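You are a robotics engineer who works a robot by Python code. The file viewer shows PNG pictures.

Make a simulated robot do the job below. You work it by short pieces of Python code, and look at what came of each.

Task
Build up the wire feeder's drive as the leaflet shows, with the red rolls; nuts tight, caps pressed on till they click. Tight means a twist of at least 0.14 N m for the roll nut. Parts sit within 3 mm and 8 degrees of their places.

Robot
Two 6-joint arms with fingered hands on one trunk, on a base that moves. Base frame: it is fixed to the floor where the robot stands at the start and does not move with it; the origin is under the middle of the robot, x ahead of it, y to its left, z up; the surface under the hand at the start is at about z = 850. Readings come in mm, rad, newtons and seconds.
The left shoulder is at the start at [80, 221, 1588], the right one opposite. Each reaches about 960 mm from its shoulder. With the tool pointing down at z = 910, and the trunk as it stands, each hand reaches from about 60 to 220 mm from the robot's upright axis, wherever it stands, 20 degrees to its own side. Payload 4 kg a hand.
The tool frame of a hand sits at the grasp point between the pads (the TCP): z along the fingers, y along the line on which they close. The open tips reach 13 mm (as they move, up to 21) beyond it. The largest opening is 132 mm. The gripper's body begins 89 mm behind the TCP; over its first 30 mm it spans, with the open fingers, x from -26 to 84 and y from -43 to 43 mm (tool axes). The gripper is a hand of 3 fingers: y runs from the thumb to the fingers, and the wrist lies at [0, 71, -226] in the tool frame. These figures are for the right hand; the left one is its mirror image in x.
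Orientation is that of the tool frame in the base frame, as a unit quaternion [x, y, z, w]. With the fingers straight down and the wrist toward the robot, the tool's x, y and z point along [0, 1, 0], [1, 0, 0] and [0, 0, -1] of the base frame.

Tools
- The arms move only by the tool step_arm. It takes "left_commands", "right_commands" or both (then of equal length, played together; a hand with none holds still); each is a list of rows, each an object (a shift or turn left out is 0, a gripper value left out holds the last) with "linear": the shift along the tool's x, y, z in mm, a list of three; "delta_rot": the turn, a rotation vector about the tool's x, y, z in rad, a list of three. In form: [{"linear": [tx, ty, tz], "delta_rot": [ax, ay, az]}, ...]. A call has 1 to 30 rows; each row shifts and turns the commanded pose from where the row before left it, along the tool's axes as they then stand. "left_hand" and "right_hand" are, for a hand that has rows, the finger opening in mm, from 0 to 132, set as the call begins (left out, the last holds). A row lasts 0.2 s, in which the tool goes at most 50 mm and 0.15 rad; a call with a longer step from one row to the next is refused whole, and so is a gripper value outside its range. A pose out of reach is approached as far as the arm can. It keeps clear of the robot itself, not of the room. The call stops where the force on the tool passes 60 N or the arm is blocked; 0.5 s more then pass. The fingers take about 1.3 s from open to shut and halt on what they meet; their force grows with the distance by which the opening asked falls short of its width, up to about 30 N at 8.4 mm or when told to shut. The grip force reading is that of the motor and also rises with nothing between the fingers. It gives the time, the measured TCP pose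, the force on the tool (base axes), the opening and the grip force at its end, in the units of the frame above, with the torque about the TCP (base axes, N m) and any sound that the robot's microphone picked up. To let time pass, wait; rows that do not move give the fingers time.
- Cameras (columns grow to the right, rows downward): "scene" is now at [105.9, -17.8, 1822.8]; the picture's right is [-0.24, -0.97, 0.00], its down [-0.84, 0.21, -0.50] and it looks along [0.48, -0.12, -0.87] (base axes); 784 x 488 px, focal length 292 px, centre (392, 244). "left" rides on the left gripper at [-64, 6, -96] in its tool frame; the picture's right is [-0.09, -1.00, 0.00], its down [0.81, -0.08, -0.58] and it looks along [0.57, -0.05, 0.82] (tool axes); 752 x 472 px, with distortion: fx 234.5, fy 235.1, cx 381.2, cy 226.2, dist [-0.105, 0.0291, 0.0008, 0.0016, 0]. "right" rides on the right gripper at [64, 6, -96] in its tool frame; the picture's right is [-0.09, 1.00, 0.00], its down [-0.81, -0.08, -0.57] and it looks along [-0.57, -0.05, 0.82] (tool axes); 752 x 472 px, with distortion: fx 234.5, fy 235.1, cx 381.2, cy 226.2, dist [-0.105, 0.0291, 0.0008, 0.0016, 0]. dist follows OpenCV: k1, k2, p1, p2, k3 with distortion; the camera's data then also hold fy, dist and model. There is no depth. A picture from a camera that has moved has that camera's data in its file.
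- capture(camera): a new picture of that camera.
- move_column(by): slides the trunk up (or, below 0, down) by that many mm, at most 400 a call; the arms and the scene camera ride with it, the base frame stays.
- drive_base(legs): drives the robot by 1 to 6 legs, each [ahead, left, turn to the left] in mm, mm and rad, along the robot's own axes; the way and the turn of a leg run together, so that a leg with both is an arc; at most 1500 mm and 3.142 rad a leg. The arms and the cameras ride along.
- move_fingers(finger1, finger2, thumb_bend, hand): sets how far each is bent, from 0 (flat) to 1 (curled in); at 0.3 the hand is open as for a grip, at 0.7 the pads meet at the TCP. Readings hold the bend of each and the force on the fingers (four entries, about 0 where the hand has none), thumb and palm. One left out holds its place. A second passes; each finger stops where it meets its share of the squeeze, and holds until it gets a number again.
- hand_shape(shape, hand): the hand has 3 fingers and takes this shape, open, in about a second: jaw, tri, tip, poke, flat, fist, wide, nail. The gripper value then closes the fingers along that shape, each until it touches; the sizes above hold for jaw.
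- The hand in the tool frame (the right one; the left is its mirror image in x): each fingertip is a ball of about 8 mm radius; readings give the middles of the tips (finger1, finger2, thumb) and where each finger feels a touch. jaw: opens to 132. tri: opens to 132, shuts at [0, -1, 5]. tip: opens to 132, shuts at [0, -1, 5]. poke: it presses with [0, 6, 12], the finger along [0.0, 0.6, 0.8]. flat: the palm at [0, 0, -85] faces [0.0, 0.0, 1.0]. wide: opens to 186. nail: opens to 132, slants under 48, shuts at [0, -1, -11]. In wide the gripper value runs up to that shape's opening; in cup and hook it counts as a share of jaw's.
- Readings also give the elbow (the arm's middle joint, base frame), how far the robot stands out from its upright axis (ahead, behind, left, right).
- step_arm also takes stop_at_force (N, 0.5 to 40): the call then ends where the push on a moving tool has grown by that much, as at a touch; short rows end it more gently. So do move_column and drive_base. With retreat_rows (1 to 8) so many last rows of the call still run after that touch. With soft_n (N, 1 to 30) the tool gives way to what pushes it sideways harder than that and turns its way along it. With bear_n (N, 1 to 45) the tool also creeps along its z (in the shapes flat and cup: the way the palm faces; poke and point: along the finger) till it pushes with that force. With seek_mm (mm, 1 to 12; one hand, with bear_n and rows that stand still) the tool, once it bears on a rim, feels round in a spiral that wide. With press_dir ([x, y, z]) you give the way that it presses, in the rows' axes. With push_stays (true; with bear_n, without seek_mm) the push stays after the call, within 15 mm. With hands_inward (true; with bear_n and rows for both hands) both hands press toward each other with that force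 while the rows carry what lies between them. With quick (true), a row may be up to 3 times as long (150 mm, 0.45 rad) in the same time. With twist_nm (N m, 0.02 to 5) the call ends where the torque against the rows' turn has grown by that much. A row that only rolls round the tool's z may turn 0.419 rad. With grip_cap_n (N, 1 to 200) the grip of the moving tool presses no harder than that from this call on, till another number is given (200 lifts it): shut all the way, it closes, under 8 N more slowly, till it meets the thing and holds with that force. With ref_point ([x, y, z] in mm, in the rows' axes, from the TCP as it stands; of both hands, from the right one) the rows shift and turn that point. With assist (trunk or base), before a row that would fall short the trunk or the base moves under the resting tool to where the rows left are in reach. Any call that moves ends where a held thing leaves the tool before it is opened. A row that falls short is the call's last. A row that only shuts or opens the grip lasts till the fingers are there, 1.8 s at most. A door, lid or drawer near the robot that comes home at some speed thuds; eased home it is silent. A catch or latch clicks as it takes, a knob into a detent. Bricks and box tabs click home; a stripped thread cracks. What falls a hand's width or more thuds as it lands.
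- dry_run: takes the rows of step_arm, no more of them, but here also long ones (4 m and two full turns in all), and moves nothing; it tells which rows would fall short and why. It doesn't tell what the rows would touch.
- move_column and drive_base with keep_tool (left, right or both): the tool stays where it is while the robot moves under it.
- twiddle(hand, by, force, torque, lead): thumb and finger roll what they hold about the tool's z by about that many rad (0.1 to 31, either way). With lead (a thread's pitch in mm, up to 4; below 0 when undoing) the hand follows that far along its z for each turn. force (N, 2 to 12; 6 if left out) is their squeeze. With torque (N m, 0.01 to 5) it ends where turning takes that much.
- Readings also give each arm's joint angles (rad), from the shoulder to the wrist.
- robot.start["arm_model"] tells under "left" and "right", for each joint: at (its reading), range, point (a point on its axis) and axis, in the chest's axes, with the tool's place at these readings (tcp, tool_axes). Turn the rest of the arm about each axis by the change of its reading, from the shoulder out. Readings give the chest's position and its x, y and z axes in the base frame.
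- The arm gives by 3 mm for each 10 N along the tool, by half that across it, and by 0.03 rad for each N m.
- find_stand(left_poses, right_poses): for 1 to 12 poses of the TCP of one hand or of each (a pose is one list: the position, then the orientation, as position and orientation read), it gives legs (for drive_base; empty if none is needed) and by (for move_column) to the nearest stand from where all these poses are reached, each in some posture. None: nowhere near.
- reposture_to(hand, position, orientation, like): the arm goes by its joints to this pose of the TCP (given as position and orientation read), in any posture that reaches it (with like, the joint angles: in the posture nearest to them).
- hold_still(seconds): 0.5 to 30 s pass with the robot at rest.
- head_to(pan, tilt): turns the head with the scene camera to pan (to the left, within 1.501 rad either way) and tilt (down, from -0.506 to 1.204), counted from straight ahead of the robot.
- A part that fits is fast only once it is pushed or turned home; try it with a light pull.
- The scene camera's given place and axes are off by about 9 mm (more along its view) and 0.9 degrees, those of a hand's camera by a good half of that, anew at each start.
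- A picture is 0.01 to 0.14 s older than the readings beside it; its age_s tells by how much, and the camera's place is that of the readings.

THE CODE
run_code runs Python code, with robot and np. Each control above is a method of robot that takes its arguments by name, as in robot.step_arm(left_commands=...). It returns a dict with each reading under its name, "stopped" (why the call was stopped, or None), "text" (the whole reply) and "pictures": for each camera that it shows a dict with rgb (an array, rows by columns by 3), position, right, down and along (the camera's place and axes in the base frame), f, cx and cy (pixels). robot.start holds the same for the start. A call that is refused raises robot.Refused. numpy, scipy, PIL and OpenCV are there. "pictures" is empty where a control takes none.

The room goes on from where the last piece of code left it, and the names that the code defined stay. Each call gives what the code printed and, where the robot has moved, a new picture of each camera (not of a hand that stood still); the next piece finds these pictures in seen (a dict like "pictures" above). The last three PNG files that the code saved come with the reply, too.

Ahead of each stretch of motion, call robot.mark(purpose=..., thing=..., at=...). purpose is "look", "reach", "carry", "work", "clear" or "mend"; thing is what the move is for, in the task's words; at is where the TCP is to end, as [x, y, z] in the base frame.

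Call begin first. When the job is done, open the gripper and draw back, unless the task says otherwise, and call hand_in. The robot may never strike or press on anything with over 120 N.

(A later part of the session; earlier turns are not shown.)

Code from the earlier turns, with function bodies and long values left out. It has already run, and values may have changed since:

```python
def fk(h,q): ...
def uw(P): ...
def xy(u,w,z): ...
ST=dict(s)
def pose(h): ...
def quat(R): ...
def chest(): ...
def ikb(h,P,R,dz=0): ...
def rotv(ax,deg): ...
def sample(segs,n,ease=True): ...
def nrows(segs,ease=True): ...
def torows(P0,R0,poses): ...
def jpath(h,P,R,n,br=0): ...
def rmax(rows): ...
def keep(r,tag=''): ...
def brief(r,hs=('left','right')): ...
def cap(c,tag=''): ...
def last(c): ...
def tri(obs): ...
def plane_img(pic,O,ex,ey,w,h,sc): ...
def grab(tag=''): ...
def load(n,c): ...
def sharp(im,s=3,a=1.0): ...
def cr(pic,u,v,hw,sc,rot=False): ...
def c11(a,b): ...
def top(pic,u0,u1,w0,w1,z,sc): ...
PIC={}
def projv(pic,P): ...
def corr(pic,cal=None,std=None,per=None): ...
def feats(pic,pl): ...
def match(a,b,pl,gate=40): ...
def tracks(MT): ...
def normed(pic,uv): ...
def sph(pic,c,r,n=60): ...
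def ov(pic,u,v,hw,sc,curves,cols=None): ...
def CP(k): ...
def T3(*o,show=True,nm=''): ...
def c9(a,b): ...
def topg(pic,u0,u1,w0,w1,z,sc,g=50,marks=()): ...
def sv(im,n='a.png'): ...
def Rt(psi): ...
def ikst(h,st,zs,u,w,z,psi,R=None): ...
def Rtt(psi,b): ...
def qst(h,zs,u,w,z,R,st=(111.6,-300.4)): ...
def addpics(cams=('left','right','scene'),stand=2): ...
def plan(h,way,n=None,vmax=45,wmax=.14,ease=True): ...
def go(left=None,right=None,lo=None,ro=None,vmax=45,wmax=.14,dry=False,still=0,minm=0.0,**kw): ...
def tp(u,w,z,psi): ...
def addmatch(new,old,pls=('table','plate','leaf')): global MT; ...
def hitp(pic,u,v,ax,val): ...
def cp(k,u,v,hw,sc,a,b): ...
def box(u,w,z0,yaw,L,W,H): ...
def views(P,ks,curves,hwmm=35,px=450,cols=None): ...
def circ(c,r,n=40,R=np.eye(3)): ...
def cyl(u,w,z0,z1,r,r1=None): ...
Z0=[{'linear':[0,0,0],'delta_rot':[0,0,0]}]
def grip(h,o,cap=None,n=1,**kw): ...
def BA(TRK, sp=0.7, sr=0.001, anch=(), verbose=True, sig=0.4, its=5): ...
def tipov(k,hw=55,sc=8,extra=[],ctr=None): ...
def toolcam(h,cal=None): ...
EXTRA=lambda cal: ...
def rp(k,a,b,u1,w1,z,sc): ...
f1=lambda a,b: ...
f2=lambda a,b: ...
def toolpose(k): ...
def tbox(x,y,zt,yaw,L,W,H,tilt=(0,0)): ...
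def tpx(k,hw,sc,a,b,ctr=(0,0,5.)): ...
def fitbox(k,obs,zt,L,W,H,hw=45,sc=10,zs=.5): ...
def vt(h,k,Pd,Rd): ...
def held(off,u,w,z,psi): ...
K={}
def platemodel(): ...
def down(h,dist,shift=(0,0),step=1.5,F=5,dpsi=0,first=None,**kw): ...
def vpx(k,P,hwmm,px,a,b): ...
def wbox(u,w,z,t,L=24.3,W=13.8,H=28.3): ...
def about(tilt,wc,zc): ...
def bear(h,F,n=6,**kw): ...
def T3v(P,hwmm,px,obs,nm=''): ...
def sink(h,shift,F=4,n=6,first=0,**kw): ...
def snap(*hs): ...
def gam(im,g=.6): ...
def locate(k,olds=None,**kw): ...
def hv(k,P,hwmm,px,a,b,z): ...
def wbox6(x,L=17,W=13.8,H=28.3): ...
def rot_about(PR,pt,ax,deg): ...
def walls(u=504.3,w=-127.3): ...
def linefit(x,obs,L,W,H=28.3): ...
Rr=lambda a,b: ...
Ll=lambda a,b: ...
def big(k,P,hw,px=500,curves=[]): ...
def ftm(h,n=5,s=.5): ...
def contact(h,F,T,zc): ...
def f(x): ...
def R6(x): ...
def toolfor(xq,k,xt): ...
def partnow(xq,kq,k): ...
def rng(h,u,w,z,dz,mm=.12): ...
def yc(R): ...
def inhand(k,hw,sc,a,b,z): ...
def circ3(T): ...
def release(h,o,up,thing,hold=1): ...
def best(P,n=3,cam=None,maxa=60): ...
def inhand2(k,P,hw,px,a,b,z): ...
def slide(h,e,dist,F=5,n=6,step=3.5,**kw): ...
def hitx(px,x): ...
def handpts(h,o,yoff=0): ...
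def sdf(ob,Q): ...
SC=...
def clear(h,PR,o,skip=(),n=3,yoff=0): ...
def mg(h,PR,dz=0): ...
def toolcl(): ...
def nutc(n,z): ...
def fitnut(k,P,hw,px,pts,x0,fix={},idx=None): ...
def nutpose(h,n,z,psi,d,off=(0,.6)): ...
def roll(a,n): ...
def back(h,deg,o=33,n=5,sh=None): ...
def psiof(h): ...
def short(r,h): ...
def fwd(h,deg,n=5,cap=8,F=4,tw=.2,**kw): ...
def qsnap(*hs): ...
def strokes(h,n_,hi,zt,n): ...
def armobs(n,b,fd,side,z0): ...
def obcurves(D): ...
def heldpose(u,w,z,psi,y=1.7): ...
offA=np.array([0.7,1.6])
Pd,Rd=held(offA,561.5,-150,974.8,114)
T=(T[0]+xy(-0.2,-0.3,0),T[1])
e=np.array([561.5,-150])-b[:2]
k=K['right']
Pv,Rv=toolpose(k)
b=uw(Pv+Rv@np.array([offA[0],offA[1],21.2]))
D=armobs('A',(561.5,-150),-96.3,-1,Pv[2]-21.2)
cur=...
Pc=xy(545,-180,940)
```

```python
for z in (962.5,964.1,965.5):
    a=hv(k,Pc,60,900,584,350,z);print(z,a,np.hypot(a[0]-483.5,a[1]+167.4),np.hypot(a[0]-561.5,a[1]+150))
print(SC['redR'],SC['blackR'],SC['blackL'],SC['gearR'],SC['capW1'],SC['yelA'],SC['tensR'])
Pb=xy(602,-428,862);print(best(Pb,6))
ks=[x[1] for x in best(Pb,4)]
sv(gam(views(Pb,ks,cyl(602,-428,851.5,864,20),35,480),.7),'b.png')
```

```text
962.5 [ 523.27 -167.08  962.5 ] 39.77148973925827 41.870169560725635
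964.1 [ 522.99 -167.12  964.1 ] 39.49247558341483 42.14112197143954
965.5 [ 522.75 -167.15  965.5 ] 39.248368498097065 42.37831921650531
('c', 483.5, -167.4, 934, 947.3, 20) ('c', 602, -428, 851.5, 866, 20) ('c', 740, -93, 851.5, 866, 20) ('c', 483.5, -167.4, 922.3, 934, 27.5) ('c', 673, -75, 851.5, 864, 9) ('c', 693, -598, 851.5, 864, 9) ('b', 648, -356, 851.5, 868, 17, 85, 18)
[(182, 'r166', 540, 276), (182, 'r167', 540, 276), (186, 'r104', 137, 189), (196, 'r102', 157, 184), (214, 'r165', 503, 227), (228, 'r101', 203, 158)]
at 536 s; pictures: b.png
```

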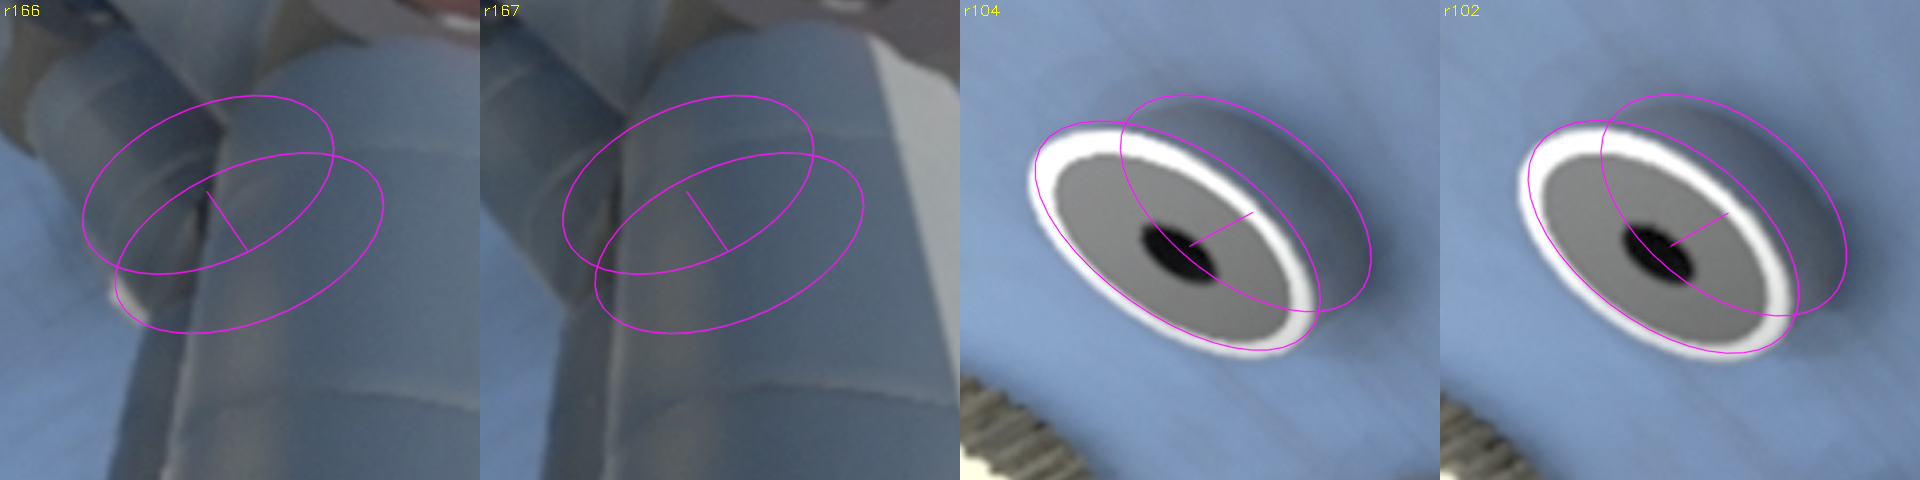

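```python
P,R=pose('right');R1=rotv([0,0,1],0.7)@R
ps=[(P+xy(-0.2,-0.3,-1.0*i),R1) for i in range(1,4)]
print(torows(P,R,ps))
```

```text
[{'linear': [0.30473841304245386, -0.1955921941920004, 0.999438939199149], 'delta_rot': [-7.678625649538118e-06, 2.3207056501310717e-05, -0.012217280309738492]}, {'linear': [0.0006285040602563255, -0.0018995234177810604, 0.9999979983947125], 'delta_rot': [0.0, 0.0, 0.0]}, {'linear': [0.0006285040602563255, -0.0018995234177810604, 0.9999979983947125], 'delta_rot': [0.0, 0.0, 0.0]}]
at 536 s; pictures: none, as the robot has not moved
```

```python
robot.mark(purpose='work',thing='right orange pressure arm',at=(P+[0,0,-7]).tolist())
r=keep(robot.step_arm(right_commands=torows(P,R,ps)+Z0*6,bear_n=6,soft_n=1));brief(r,('right',));print(P[2]-pose('right')[0][2])
snap('right');k=K['right'];Pv,Rv=toolpose(k)
D=armobs('A',(561.5,-150),-96.3,-1,922.3)
cur=obcurves(D)+cyl(561.5,-150,922.3,951.2,3)+cyl(527.8,-218.8,922.3,943.5,3)
sv(big(k,Pc,60,900,cur),'a.png')
```

```text
stopped: None | t 538.3 | chest [76.1, -157.3, 1579.4]
right [581.9 -22.5 941.7] uw [ 562.45 -150.86  941.7 ] psi 127.7 tilt 0.3 F [-0.1, -0.2, 2.9] T [0.04, 0.04, -0.02] open 13.8 grip 24.9
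  > right joints allow a turn about the tool's z of: [4.538, -1.396]
8.0
r223 n 257 med 0.1 corr [ 0.4  -0.71 -0.57] sd [0.12 0.12 0.2 ] | tool [ 563.78 -150.5   941.84] psi 114.7 z-axis [-0.26  0.2 ]
at 538 s; pictures: scene, right, a.png
```

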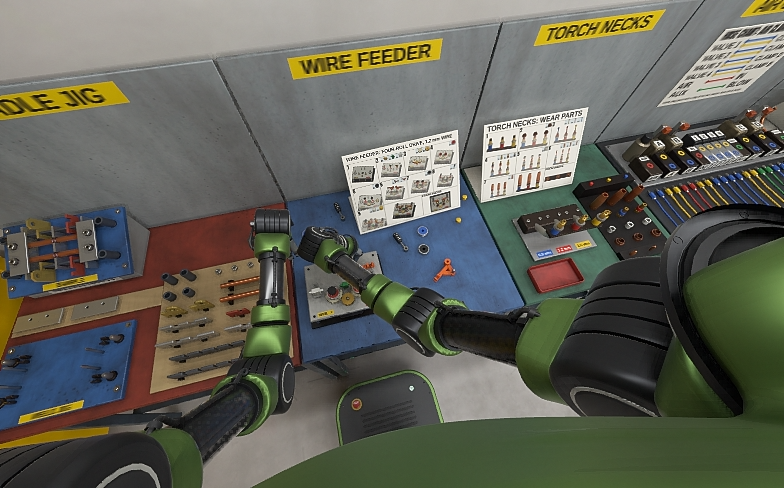

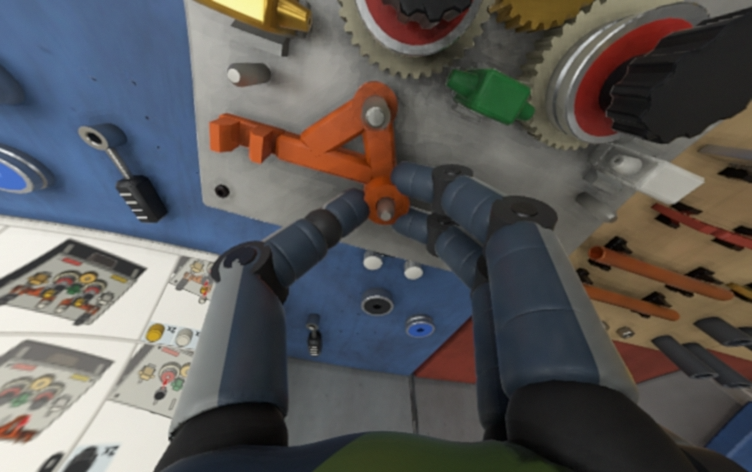

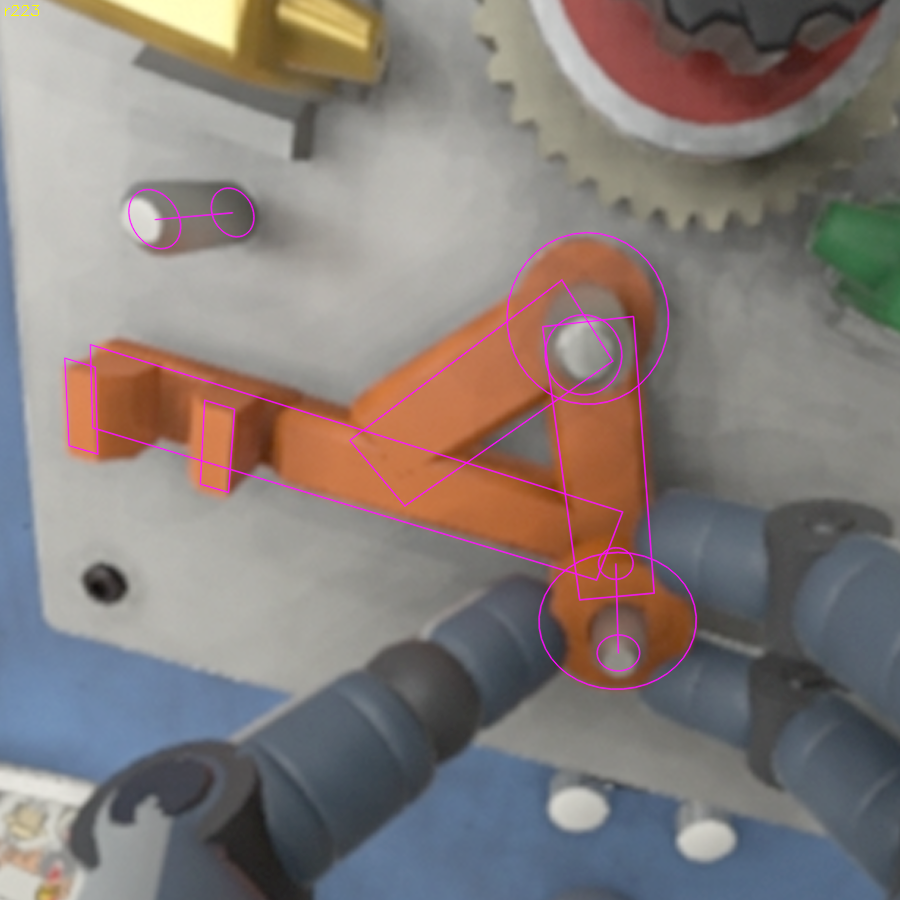

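```python
for k_ in list(SC):
    if k_[0]=='A':del SC[k_]
SC.update(armobs('R',(561.5,-150),-95.8,-1,922.3))
for nm,(u,w,z) in dict(B=(528.5,-494.8,871.6),Bh=(528.5,-494.8,930),Bh2=(528.5,-494.8,1000),Bh3=(528.5,-494.8,1060),mid=(540,-330,1000),mid2=(540,-330,1060),pivLh=(561.5,-105.4,990),pivL=(561.5,-105.4,943),blackR=(602,-428,866),axR=(524.4,-167.4,950),axRh=(524.4,-167.4,990)).items():
    print(nm,'R',rng('right',u,w,z,0),'| L',rng('left',u,w,z,0))
print(ST['right_joints'] if 'right_joints' in ST else [k_ for k_ in ST])
print([(j['range']) for j in robot.start['arm_model']['right']['joints']] if 'joints' in robot.start['arm_model']['right'] else robot.start['arm_model']['right'])
```

```text
B R 60-155,175-305 | L -
Bh R 60-155,180-285 | L -
Bh2 R 70-155,180-265 | L 95-115,140-160
Bh3 R 80-150,180-250 | L 65-115,140-190
mid R 90-175,200-285 | L 60-125,150-275
mid2 R 105-175,205-275 | L 60-125,155-245
pivLh R 95-200,225-305 | L 60-150,175-265
pivL R 65-200,225-305 | L 60-150,175-280
blackR R 60-165,185-295 | L -
axR R 90-195,220-305 | L 60-140,165-270
axRh R 105-195,220-305 | L 60-140,165-255
['stopped', 'text', 'clock', 'left_position', 'left_orientation', 'left_force', 'left_ft_torque', 'left_opening', 'left_grip_force', 'left_shape', 'left_bend', 'left_finger forces', 'left_fingertips', 'left_joint angles', 'left_elbow', 'right_position', 'right_orientation', 'right_force', 'right_ft_torque', 'right_opening', 'right_grip_force', 'right_shape', 'right_bend', 'right_finger forces', 'right_fingertips', 'right_joint angles', 'right_elbow', 'trunk travel left (down, up)', 'robot x, y, heading', 'stands out', 'chest position', 'chest axes', 'head pan, tilt', 'pictures', 'arm_model', "left joints allow a turn about the tool's z of", "right joints allow a turn about the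 tool's z of", 'left_mean force', 'right_mean force', 'right_touch', 'stopped in row 8 (right hand)', 'left_touch', 'stopped in row 9 (left hand)', 'stopped in row 5 (right hand)', 'the right tool went since the first touch', 'stopped in row 7 (right hand)', 'stopped in row 6 (right hand)', 'stopped in row 14 (right hand)', 'right_still pressing with', 'stopped in row 4 (right hand)', 'fingers rolled', 'strokes', 'stopped in row 7 (left hand)', 'stopped in row 12 (right hand)']
{'at': [0.71384, 0.70948, 0.0, 0.62867, -0.45483, -1.87029, -0.7299], 'range': [[-1.8675, 1.8675], [-1.15192, 2.16421], [0.0, 0.0], [0.03491, 2.56563], [-2.86234, 2.86234], [-2.00713, 2.00713], [-3.00197, 3.00197]], 'point': [[75.4, -220.7, 104.0], [75.7, -220.7, 0.4], [131.3, -268.7, -84.8], [282.8, -399.5, -258.8], [356.8, -463.5, -320.8], [528.0, -611.7, -373.9], [483.3, -611.7, -427.7]], 'axis': [[0.0027, -0.0001, -1.0], [-0.6548, -0.7558, -0.0017], [0.0, 0.0, 0.0], [-0.6548, -0.7558, -0.0017], [0.7361, -0.6372, -0.2283], [-0.5128, -0.7452, 0.4262], [-0.6393, 0.0001, -0.769]], 'slides': [False, False, False, False, False, False, False], 'tcp': [458.3, -611.7, -599.8], 'tool_axes': [[0.0001, 1.0, 0.0001], [1.0, -0.0001, 0.0046], [0.0046, 0.0001, -1.0]]}
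at 538 s; pictures: none, as the robot has not moved
```

```python
print(ST['right_joint angles'])
for a in [(560,-160,1010,118),(545,-260,1040,140),(540,-330,1050,160),(535,-400,1040,150),(528,-480,1020,240),(528,-490,1000,255),(528.5,-494.8,930,280),(528.5,-494.8,872,280)]:
    print(a,[(np.round(q,2),m) for q,m in ikb('right',*tp(*a))])
```

```text
[-0.625, 0.393, 0.0, 1.059, -0.679, -1.604, -1.344]
(560, -160, 1010, 118) [(array([-0.61,  0.34,  0.  ,  1.33, -0.7 , -1.73, -1.54]), np.float64(0.28)), (array([-0.61,  0.34,  0.  ,  1.33,  2.44,  1.73,  1.6 ]), np.float64(0.28))]
(545, -260, 1040, 140) [(array([-0.43,  0.1 ,  0.  ,  1.74, -0.62, -1.52, -2.08]), np.float64(0.49)), (array([-0.43,  0.1 ,  0.  ,  1.74,  2.52,  1.52,  1.07]), np.float64(0.34))]
(540, -330, 1050, 160) [(array([-0.23, -0.02,  0.  ,  1.91, -0.37, -1.3 , -2.57]), np.float64(0.43)), (array([-0.23, -0.02,  0.  ,  1.91,  2.77,  1.3 ,  0.57]), np.float64(0.09))]
(535, -400, 1040, 150) [(array([-0.07, -0.05,  0.  ,  1.91, -0.39, -1.28, -2.55]), np.float64(0.46)), (array([-0.07, -0.05,  0.  ,  1.91,  2.76,  1.28,  0.6 ]), np.float64(0.11))]
(528, -480, 1020, 240) [(array([ 0.38,  0.07,  0.  ,  1.72,  0.69, -1.65,  1.82]), np.float64(0.36)), (array([ 0.38,  0.07,  0.  ,  1.72, -2.45,  1.65, -1.32]), np.float64(0.36))]
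(528, -490, 1000, 255) [(array([ 0.41,  0.12,  0.  ,  1.6 ,  0.71, -1.78,  1.56]), np.float64(0.23)), (array([ 0.41,  0.12,  0.  ,  1.6 , -2.43,  1.78, -1.58]), np.float64(0.23))]
(528.5, -494.8, 930, 280) [(array([ 0.39,  0.23,  0.  ,  1.26,  0.6 , -1.85,  1.07]), np.float64(0.16)), (array([ 0.39,  0.23,  0.  ,  1.26, -2.54,  1.85, -2.07]), np.float64(0.16))]
(528.5, -494.8, 872, 280) [(array([ 0.39,  0.28,  0.  ,  1.  ,  0.58, -1.68,  0.96]), np.float64(0.32)), (array([ 0.39,  0.28,  0.  ,  1.  , -2.56,  1.68, -2.19]), np.float64(0.3))]
at 538 s; pictures: none, as the robot has not moved
```

```python
def jsim(h,A_,B_,o=30,n=14,qa=None):
    c,A=chest();q0=ikb(h,*A_)[0][0] if qa is None else qa;q1=ikb(h,*B_)[0][0]
    for t in np.linspace(0,1,n+1):
        T,pts=fk(h,q0+(q1-q0)*t);P=c+A@T[:3,3];R=A@T[:3,:3]
        print('%.2f'%t,uw(P).round(0),'psi %.0f tilt %.0f'%((np.degrees(np.arctan2(R[1,1],R[0,1]))-12.8)%360,np.degrees(np.arccos(-R[2,2]))),clear(h,(P,R),o,n=2))
    return q1
q1=jsim('right',tp(560,-155,1010,114.7),tp(528,-490,985,262))
print(SC['Bboss'],SC['Bax'])
```

```text
code204:5: RuntimeWarning: invalid value encountered in arccos
  print('%.2f'%t,uw(P).round(0),'psi %.0f tilt %.0f'%((np.degrees(np.arctan2(R[1,1],R[0,1]))-12.8)%360,np.degrees(np.arccos(-R[2,2]))),clear(h,(P,R),o,n=2))
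0.00 [ 561. -156. 1010.] psi 115 tilt nan [(47.1, 'Rax'), (48.7, 'pivR')]
0.07 [ 578. -167. 1003.] psi 102 tilt 8 [(40.2, 'pivR'), (48.1, 'Rboss')]
0.14 [ 597. -183.  999.] psi 88 tilt 15 [(43.7, 'pivR'), (47.8, 'Rboss')]
0.21 [ 614. -204.  997.] psi 74 tilt 21 [(55.7, 'plate'), (58.4, 'Rpo')]
0.29 [ 630. -230.  996.] psi 59 tilt 26 [(54.4, 'plate'), (66.8, 'Rpo')]
0.36 [ 642. -260.  995.] psi 43 tilt 30 [(58.8, 'plate'), (80.1, 'Rpo')]
0.43 [ 649. -293.  995.] psi 26 tilt 32 [(73.2, 'plate'), (96.5, 'Rpo')]
0.50 [ 651. -328.  993.] psi 8 tilt 33 [(93.7, 'plate'), (103.8, 'tensR')]
0.57 [ 646. -364.  991.] psi 350 tilt 32 [(100.3, 'tensR'), (114.4, 'blackR')]
0.64 [ 636. -397.  988.] psi 332 tilt 30 [(99.1, 'tensR'), (102.9, 'blackR')]
0.71 [ 620. -426.  985.] psi 316 tilt 26 [(98.6, 'blackR'), (102.7, 'tensR')]
0.79 [ 600. -451.  982.] psi 302 tilt 21 [(97.8, 'blackR'), (112.0, 'tensR')]
0.86 [ 577. -470.  981.] psi 288 tilt 15 [(100.0, 'blackR'), (103.6, 'Bboss')]
0.93 [ 552. -483.  981.] psi 275 tilt 8 [(96.6, 'Bax'), (97.8, 'Bboss')]
1.00 [ 528. -490.  985.] psi 262 tilt nan [(88.7, 'Bax'), (100.6, 'Bboss')]
('c', np.float64(528.4507179388044), np.float64(-494.79031591707377), 851.5, 872.5, 11.8) ('c', np.float64(487.97813107081186), np.float64(-501.345444612439), 851.5, 886.8, 4)
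at 538 s; pictures: none, as the robot has not moved
```

```python
r=release('right',21,62,'right orange pressure arm',hold=2)
qsnap('right');k=K['right']
D=armobs('A',(561.5,-150),-96.3,-1,922.3)
sv(big(k,Pc,60,900,obcurves(D)),'a.png')
```

```text
stopped: None | t 540.8 | chest [76.1, -157.5, 1579.4]
right [ 582.   -22.6 1001. ] uw [ 562.53 -150.98 1001.  ] psi 127.7 tilt 0.1 F [0.6, -0.4, -0.5] T [-0.03, -0.01, 0.01] open 21.7 grip 0.0
  > right joints allow a turn about the tool's z of: [0.0, -1.396]
at 541 s; pictures: scene, right, a.png
```

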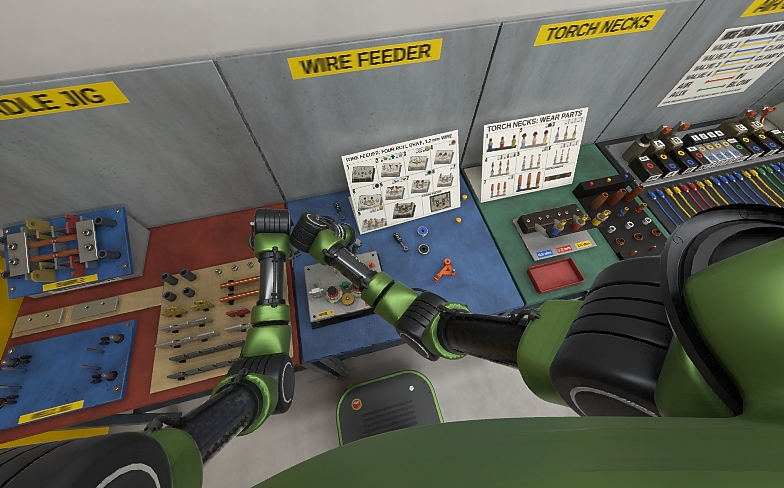

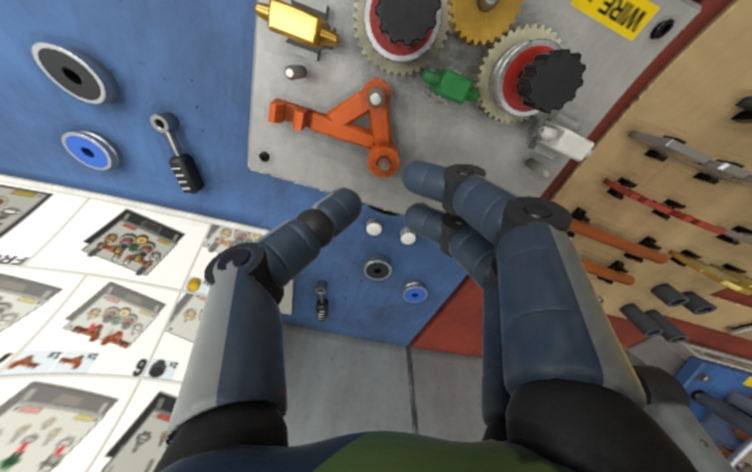

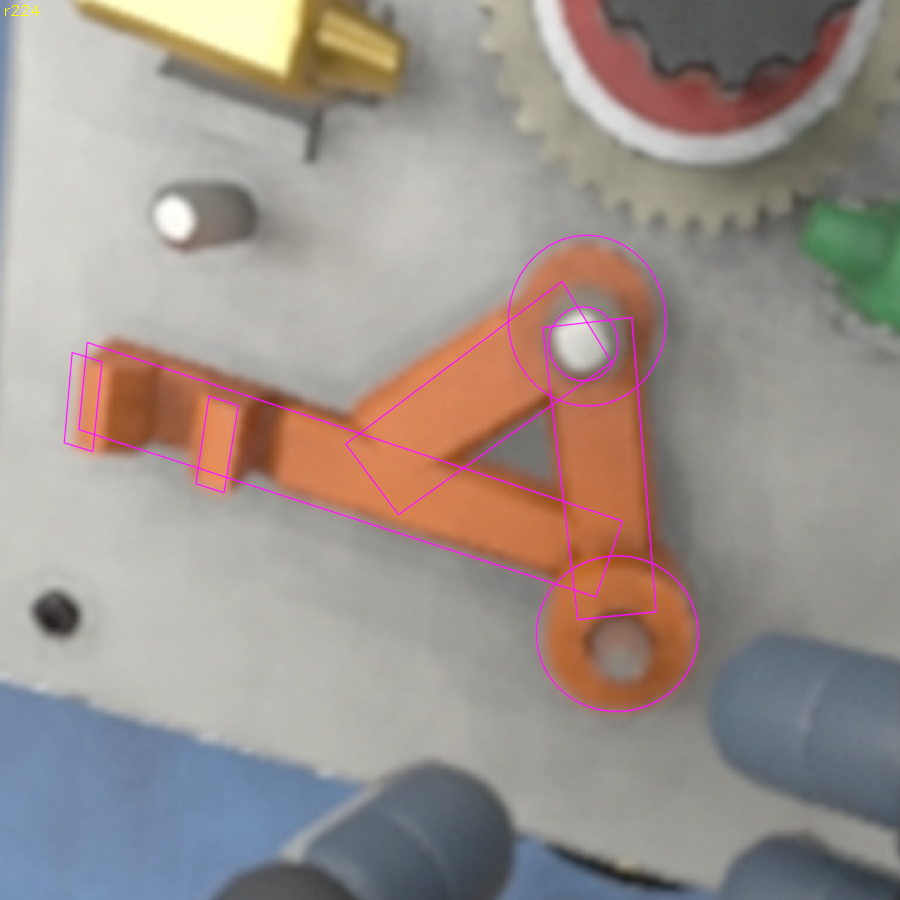

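```python
B_=tp(528.5,-494,960,272);q1=ikb('right',*B_)[0][0];print(q1,mg('right',B_))
robot.mark(purpose='reach',thing='left orange pressure arm',at=xy(528.5,-494.8,872).tolist())
r=keep(robot.reposture_to(hand='right',position=B_[0].tolist(),orientation=list(quat(B_[1])),like=q1.tolist()));brief(r,('right',));print(ST['right_joint angles'])
snap('right');k=K['right']
D={k_:v for k_,v in SC.items() if k_[0]=='B'}
PB=xy(505,-475,865)
sv(big(k,PB,60,900,obcurves(D)),'a.png');sv(gam(PIC[k]['rgb']),'b.png')
```

```text
[ 0.4   0.19  0.    1.4   0.65 -1.85  1.24] 0.15
stopped: None | t 545.1 | chest [76.8, -158.8, 1578.7]
right [ 624.5 -365.4  959.1] uw [ 528.03 -494.68  959.1 ] psi -75.2 tilt 0.1 F [-0.7, -0.2, -0.7] T [0.02, -0.01, 0.01] open 21.7 grip 0.1
[0.401, 0.18, 0.0, 1.414, 0.654, -1.861, 1.244]
r225 few matches 0
at 545 s; pictures: scene, right, a.png, b.png
```

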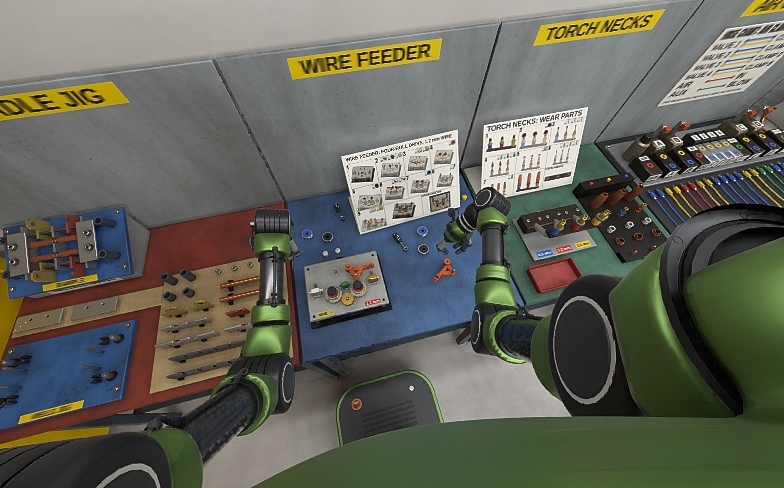

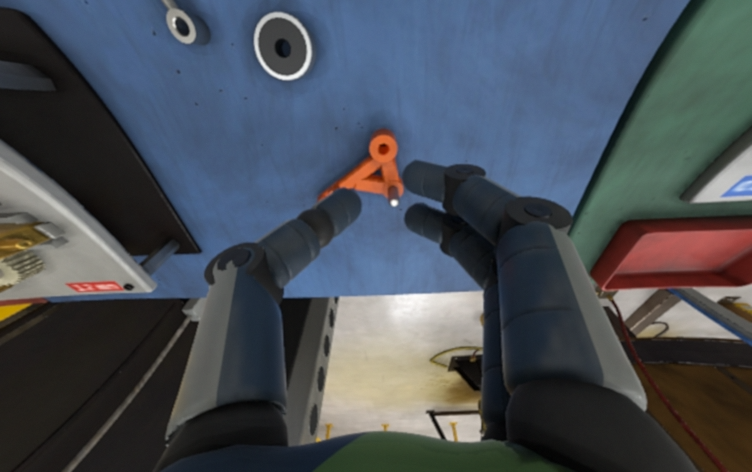

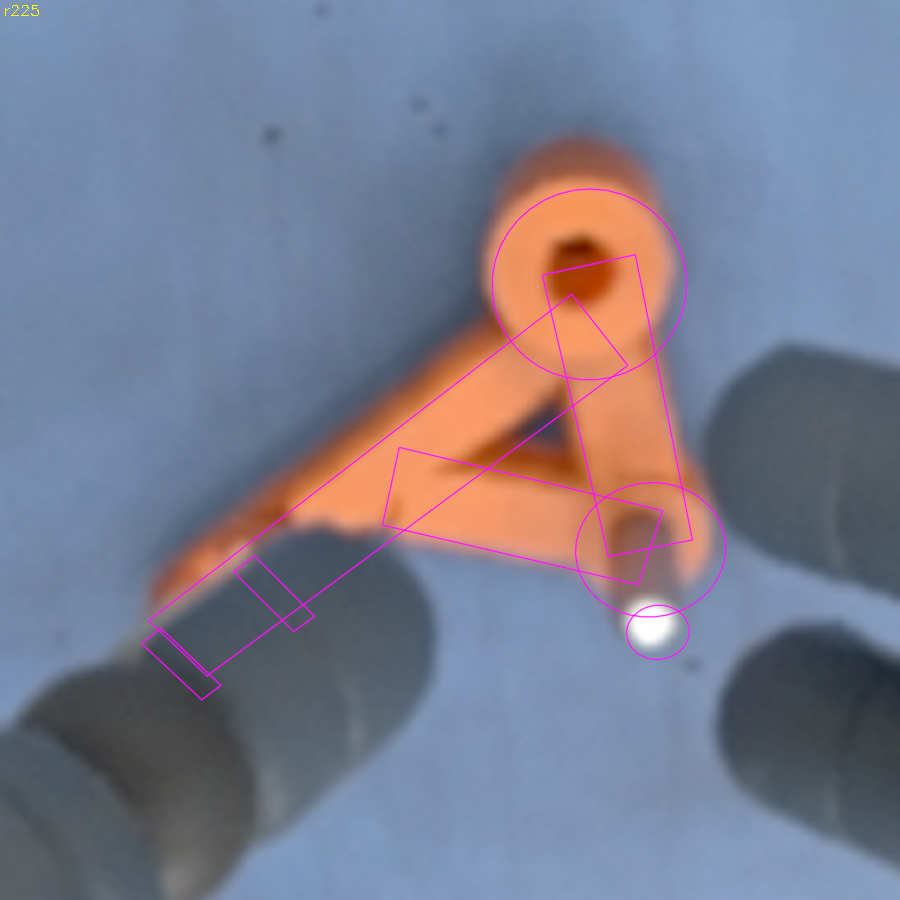

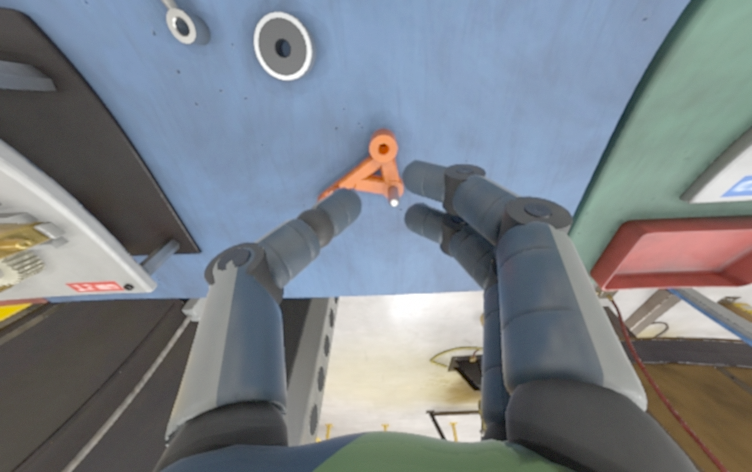

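```python
b=hv(k,PB,60,900,580,270,872.8);a=hv(k,PB,60,900,650,624,886.5);ad=np.degrees(np.arctan2(a[1]-b[1],a[0]-b[0]))%360;print(b,a,ad,np.linalg.norm((a-b)[:2]),'fork',ad-58.6)
psiB=ad-58.6+149.7;print(psiB)
T=held((0.5,1.6),b[0],b[1],892,psiB);print(mg('right',T))
r=go(right=[T],ro=25,vmax=30,still=1)
snap('right');k=K['right']
sv(big(k,PB,60,900,obcurves(armobs('B',b,ad-58.6,1,851.5))),'a.png')
```

```text
[ 530.69 -493.85  872.8 ] [ 489.05 -500.44  886.5 ] 189.0042701720723 42.15559393897745 fork 130.4042701720723
280.1042701720723
0.26
stopped: None | t 546.3 | chest [76.9, -158.8, 1578.7]
right [ 626.7 -362.3  892.5] uw [ 530.86 -492.14  892.5 ] psi -67.0 tilt 0.2 F [0.9, 0.1, 0.3] T [-0.02, -0.02, -0.01] open 26.0 grip 0.1
  > right joints allow a turn about the tool's z of: [1.92, -4.189]
r226 few matches 7
at 546 s; pictures: scene, right, a.png
```

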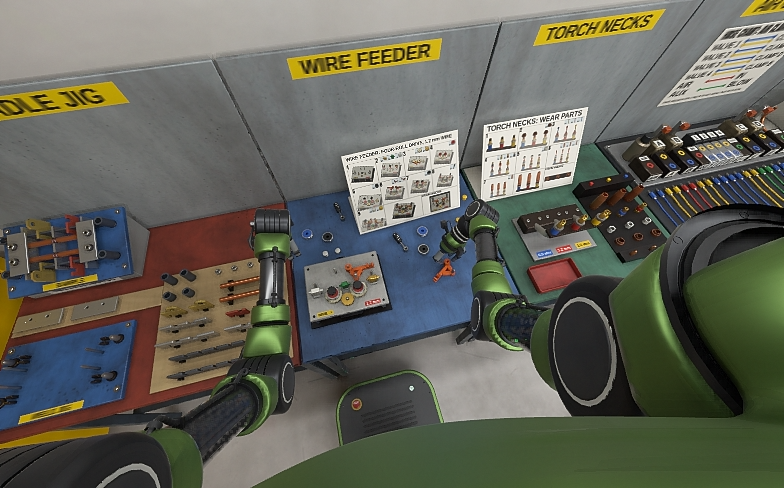

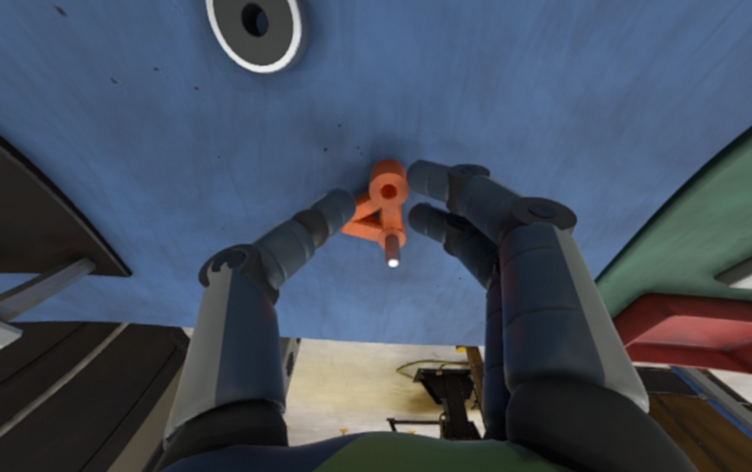

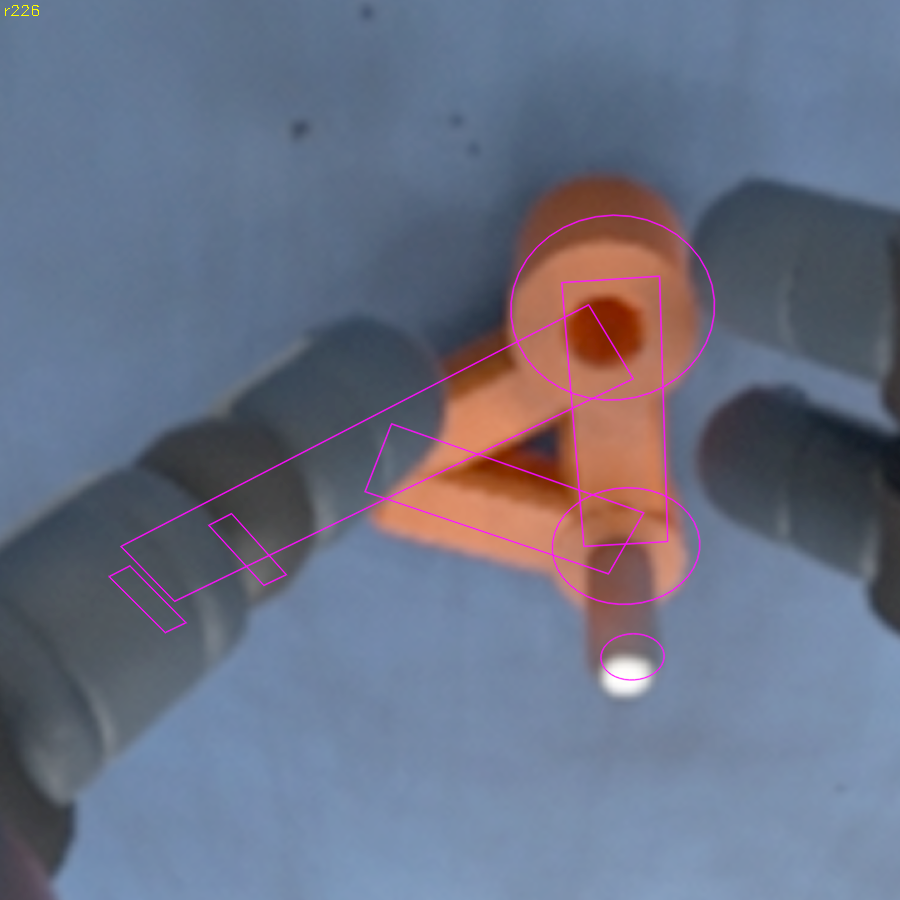

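```python
for nm,p1,p2 in [('bore',(580,270),(604,331)),('axle',(650,624),(626,676)),('d1',(272,134),(299,128)),('d2',(420,103),(456,120)),('d3',(438,130),(474,149)),('d4',(322,9),(366,11))]:
    T3v(PB,60,900,[('r225',*p1),('r226',*p2)],nm)
for z in (871.5,872.8,874):print(hv('r226',PB,60,900,604,331,z))
print(uw(toolpose('r226')[0]),uw(toolpose('r225')[0]))
```

```text
bore [ 532.99 -493.23  881.36] [0.81, 0.81]
axle [ 491.86 -499.73  891.74] [0.62, 0.62]
d1 [ 548.14 -457.94  868.46] [0.4, 0.4]
d2 [ 549.52 -475.22  865.3 ] [0.69, 0.69]
d3 [ 546.21 -477.17  864.93] [0.52, 0.52]
d4 [ 561.83 -466.1   871.46] [0.58, 0.58]
[ 527.61 -493.23  871.5 ]
[ 528.27 -493.14  872.8 ]
[ 528.88 -493.05  874.  ]
[ 530.85 -489.45  893.85] [ 529.68 -493.01  958.7 ]
at 546 s; pictures: none, as the robot has not moved
```

```python
k='r226';b=hv(k,PB,60,900,604,331,872.8);a=hv(k,PB,60,900,626,676,886.5);ad=np.degrees(np.arctan2(a[1]-b[1],a[0]-b[0]))%360;print(b,a,ad,np.linalg.norm((a-b)[:2]))
r=keep(robot.hold_still(seconds=0.5));print(uw(pose('right')[0]),psiof('right'))
Pd,Rd=held((0.5,1.4),b[0],b[1],872.6,280.1)
T=vt('right',k,Pd,Rd);print(uw(T[0]))
```

```text
[ 528.27 -493.14  872.8 ] [ 486.48 -499.93  886.5 ] 189.2352935280602 42.33284587492193
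[ 530.81 -491.92  892.4 ] 280.15687468075225
[ 527.48 -494.32  871.15]
at 547 s; pictures: scene
```

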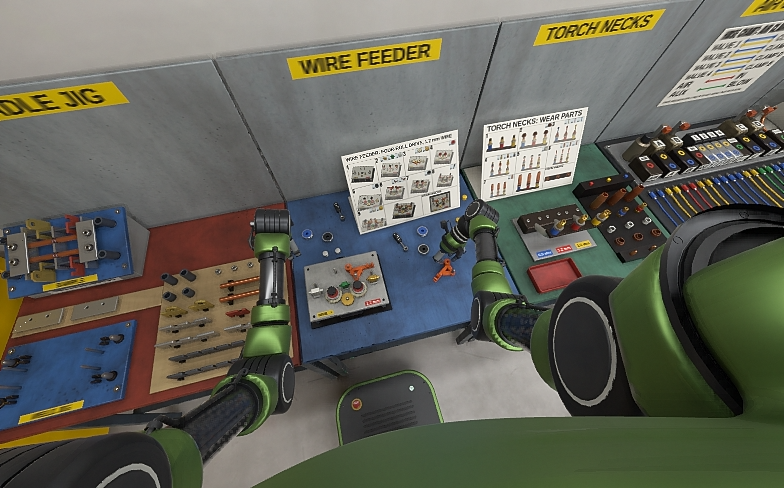

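```python
T=(T[0]+[0,0,0.6],T[1])
mid=(T[0]+[0,0,13],T[1])
r=go(right=[mid,T],vmax=8,stop_at_force=5,still=1)
snap('right');k=K['right']
sv(gam(tipov(k,45,9,[circ([0.7,1.5,-0.3],4.2),circ([0.7,1.5,-0.3],11.2)]),.7),'a.png')
```

```text
stopped: None | t 548.2 | chest [77.0, -158.9, 1578.7]
right [ 624.3 -365.5  872.6] uw [ 527.81 -494.73  872.6 ] psi -67.0 tilt 0.2 F [0.2, 0.6, -0.1] T [0.03, 0.0, 0.01] open 26.0 grip 0.0
  > right joints allow a turn about the tool's z of: [1.92, -4.189]
r227 n 21 med 0.15 corr [-2.45  1.03  0.47] sd [0.49 0.24 0.77] | tool [ 524.67 -492.3   874.44] psi 280.2 z-axis [0.12 0.01]
at 548 s; pictures: scene, right, a.png
```

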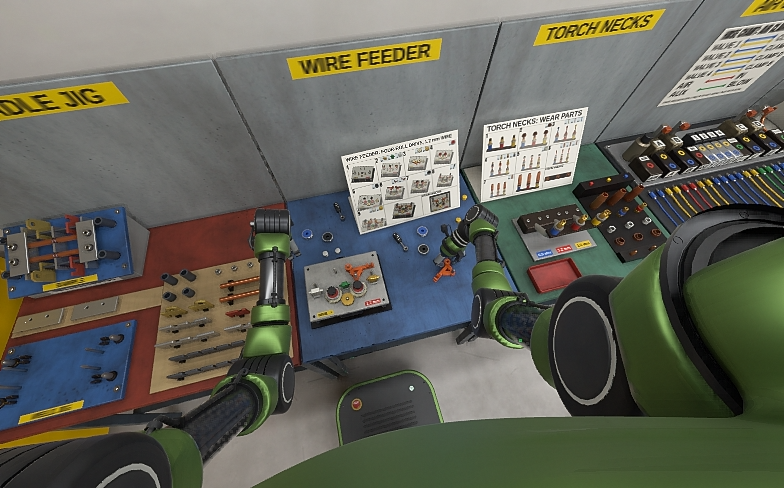

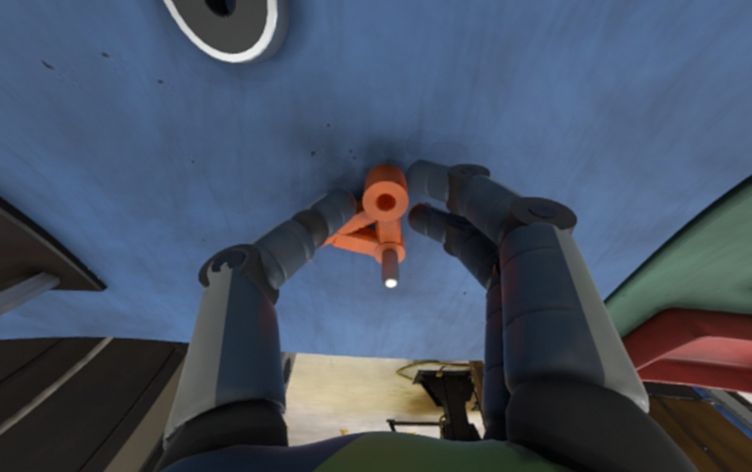

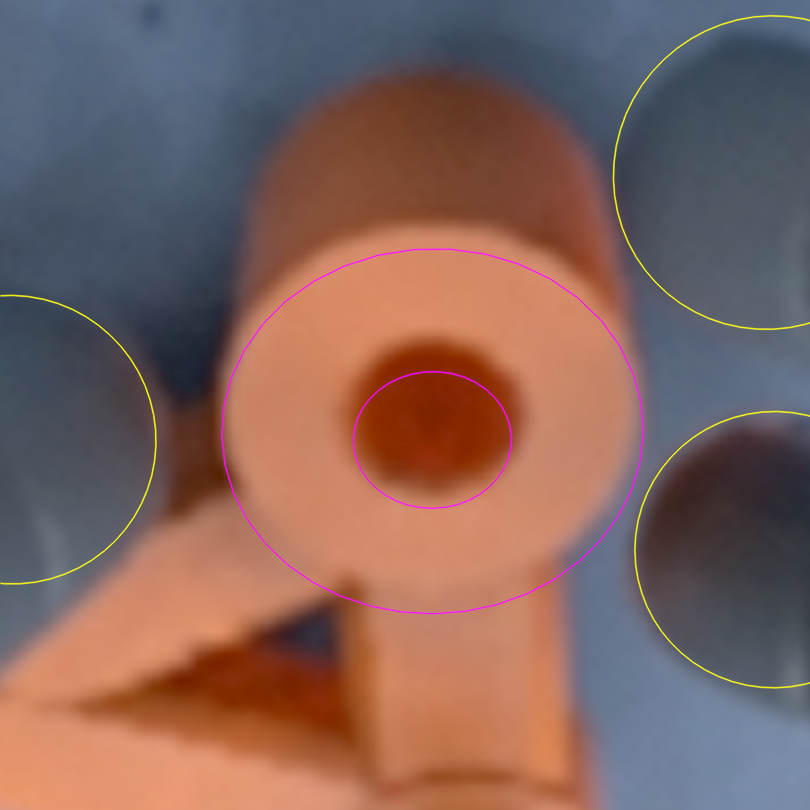

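```python
P,R=pose('right')
r=keep(robot.step_arm(right_commands=torows(P,R,[(P+[0,0,-1.8],R)])+Z0*5,right_hand=0,grip_cap_n=25));brief(r,('right',));print(r['right_fingertips'],r['right_finger forces'],r.get('right_touch'))
snap('right');k=K['right']
sv(gam(tipov(k,45,9,[circ([0.7,1.5,-0.3],4.2),circ([0.7,1.5,-0.3],11.2)]),.7),'a.png')
```

```text
stopped: None | t 549.7 | chest [76.9, -158.9, 1578.7]
right [ 623.6 -365.7  870.9] uw [ 527.08 -494.77  870.9 ] psi -67.0 tilt 0.4 F [0.7, -0.5, 0.1] T [-0.02, -0.02, 0.04] open 14.0 grip 17.1
  > right joints allow a turn about the tool's z of: [1.92, -4.189]
[[11.4, 13.6, 4.7], [-12.0, 11.9, 4.4], [-0.6, -14.2, 2.6]] [8.2, 8.4, 0.1, 0.1, 15.2, 0.0] [[7.1, 8.9, 5.0], [-9.5, 7.9, 6.2], [0.6, -8.1, 3.1]]
r228 n 13 med 0.12 corr [ 0.47  0.02 -0.02] sd [0.5  0.26 0.79] | tool [ 528.38 -492.81  872.19] psi 280.2 z-axis [-0.2   0.15]
at 550 s; pictures: scene, right, a.png
```

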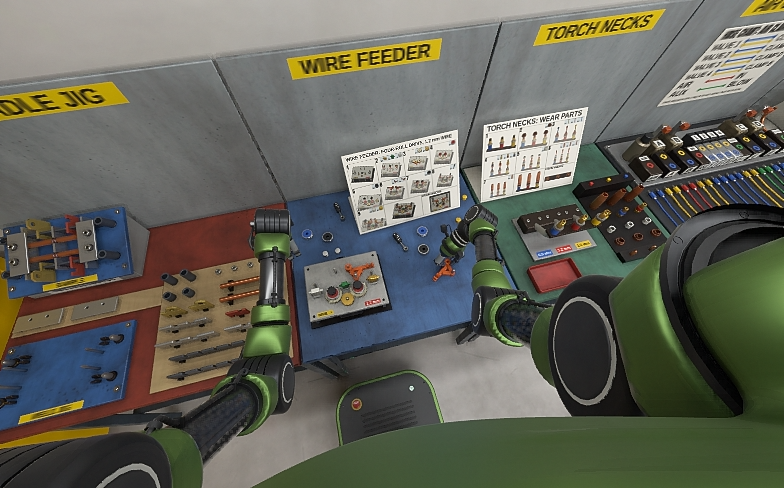

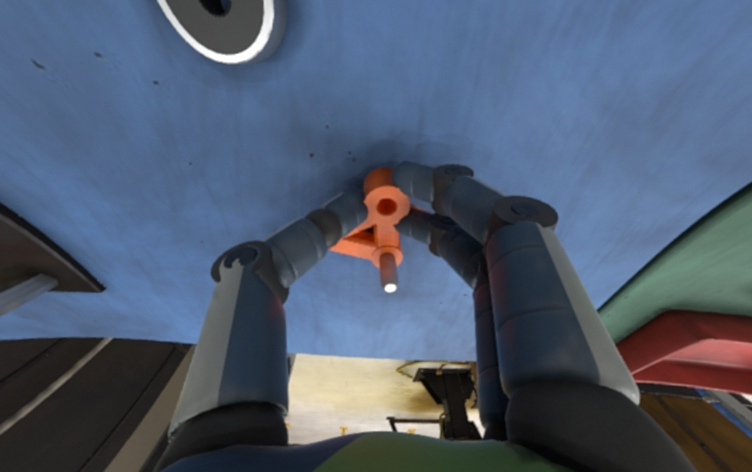

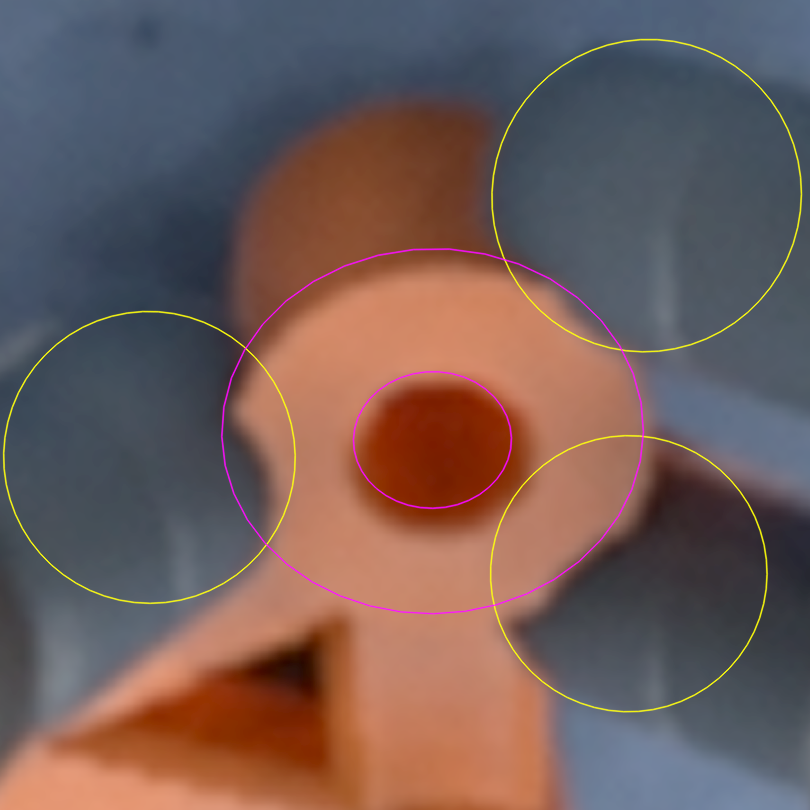

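```python
def armT(c,yaw,side,rx=0,ry=0):
    """curves of the arm in the tool frame; c boss top centre, yaw: direction of the axle in tool xy (deg)"""
    Rm=rotv([1,0,0],rx)@rotv([0,1,0],ry)@rotv([0,0,1],yaw)
    C=lambda x,y,z,r:circ([x,y,z],r)@Rm.T+c
    return [C(0,0,0,11.2),C(0,0,0,4.6),C(0,0,21.3,11.2),C(41,0,-13.7,3),C(41,0,8.3,4),C(41,0,8.3,9.8)]
def tov(k,cur,ctr,hw=70,sc=6):
    p=PIC[k];tc=dict(toolcam(p['cam']),rgb=p['rgb']);u,v=projv(tc,np.array(ctr,float))[0]
    return gam(ov(tc,u,v,hw,sc,cur,[(255,0,255)]*60),.7)
c1=inhand('r227',45,9,432,415,1.5);c2=inhand('r228',45,9,441,455,-0.5);print(c1,c2)
sv(np.hstack([tov('r227',armT(c1,181,1),[-15,0,0]),tov('r228',armT(c2,181,1),[-15,0,0])]),'a.png')
```

```text
[1.24 1.57 1.5 ] [-0.09  1.92 -0.5 ]
at 550 s; pictures: a.png
```

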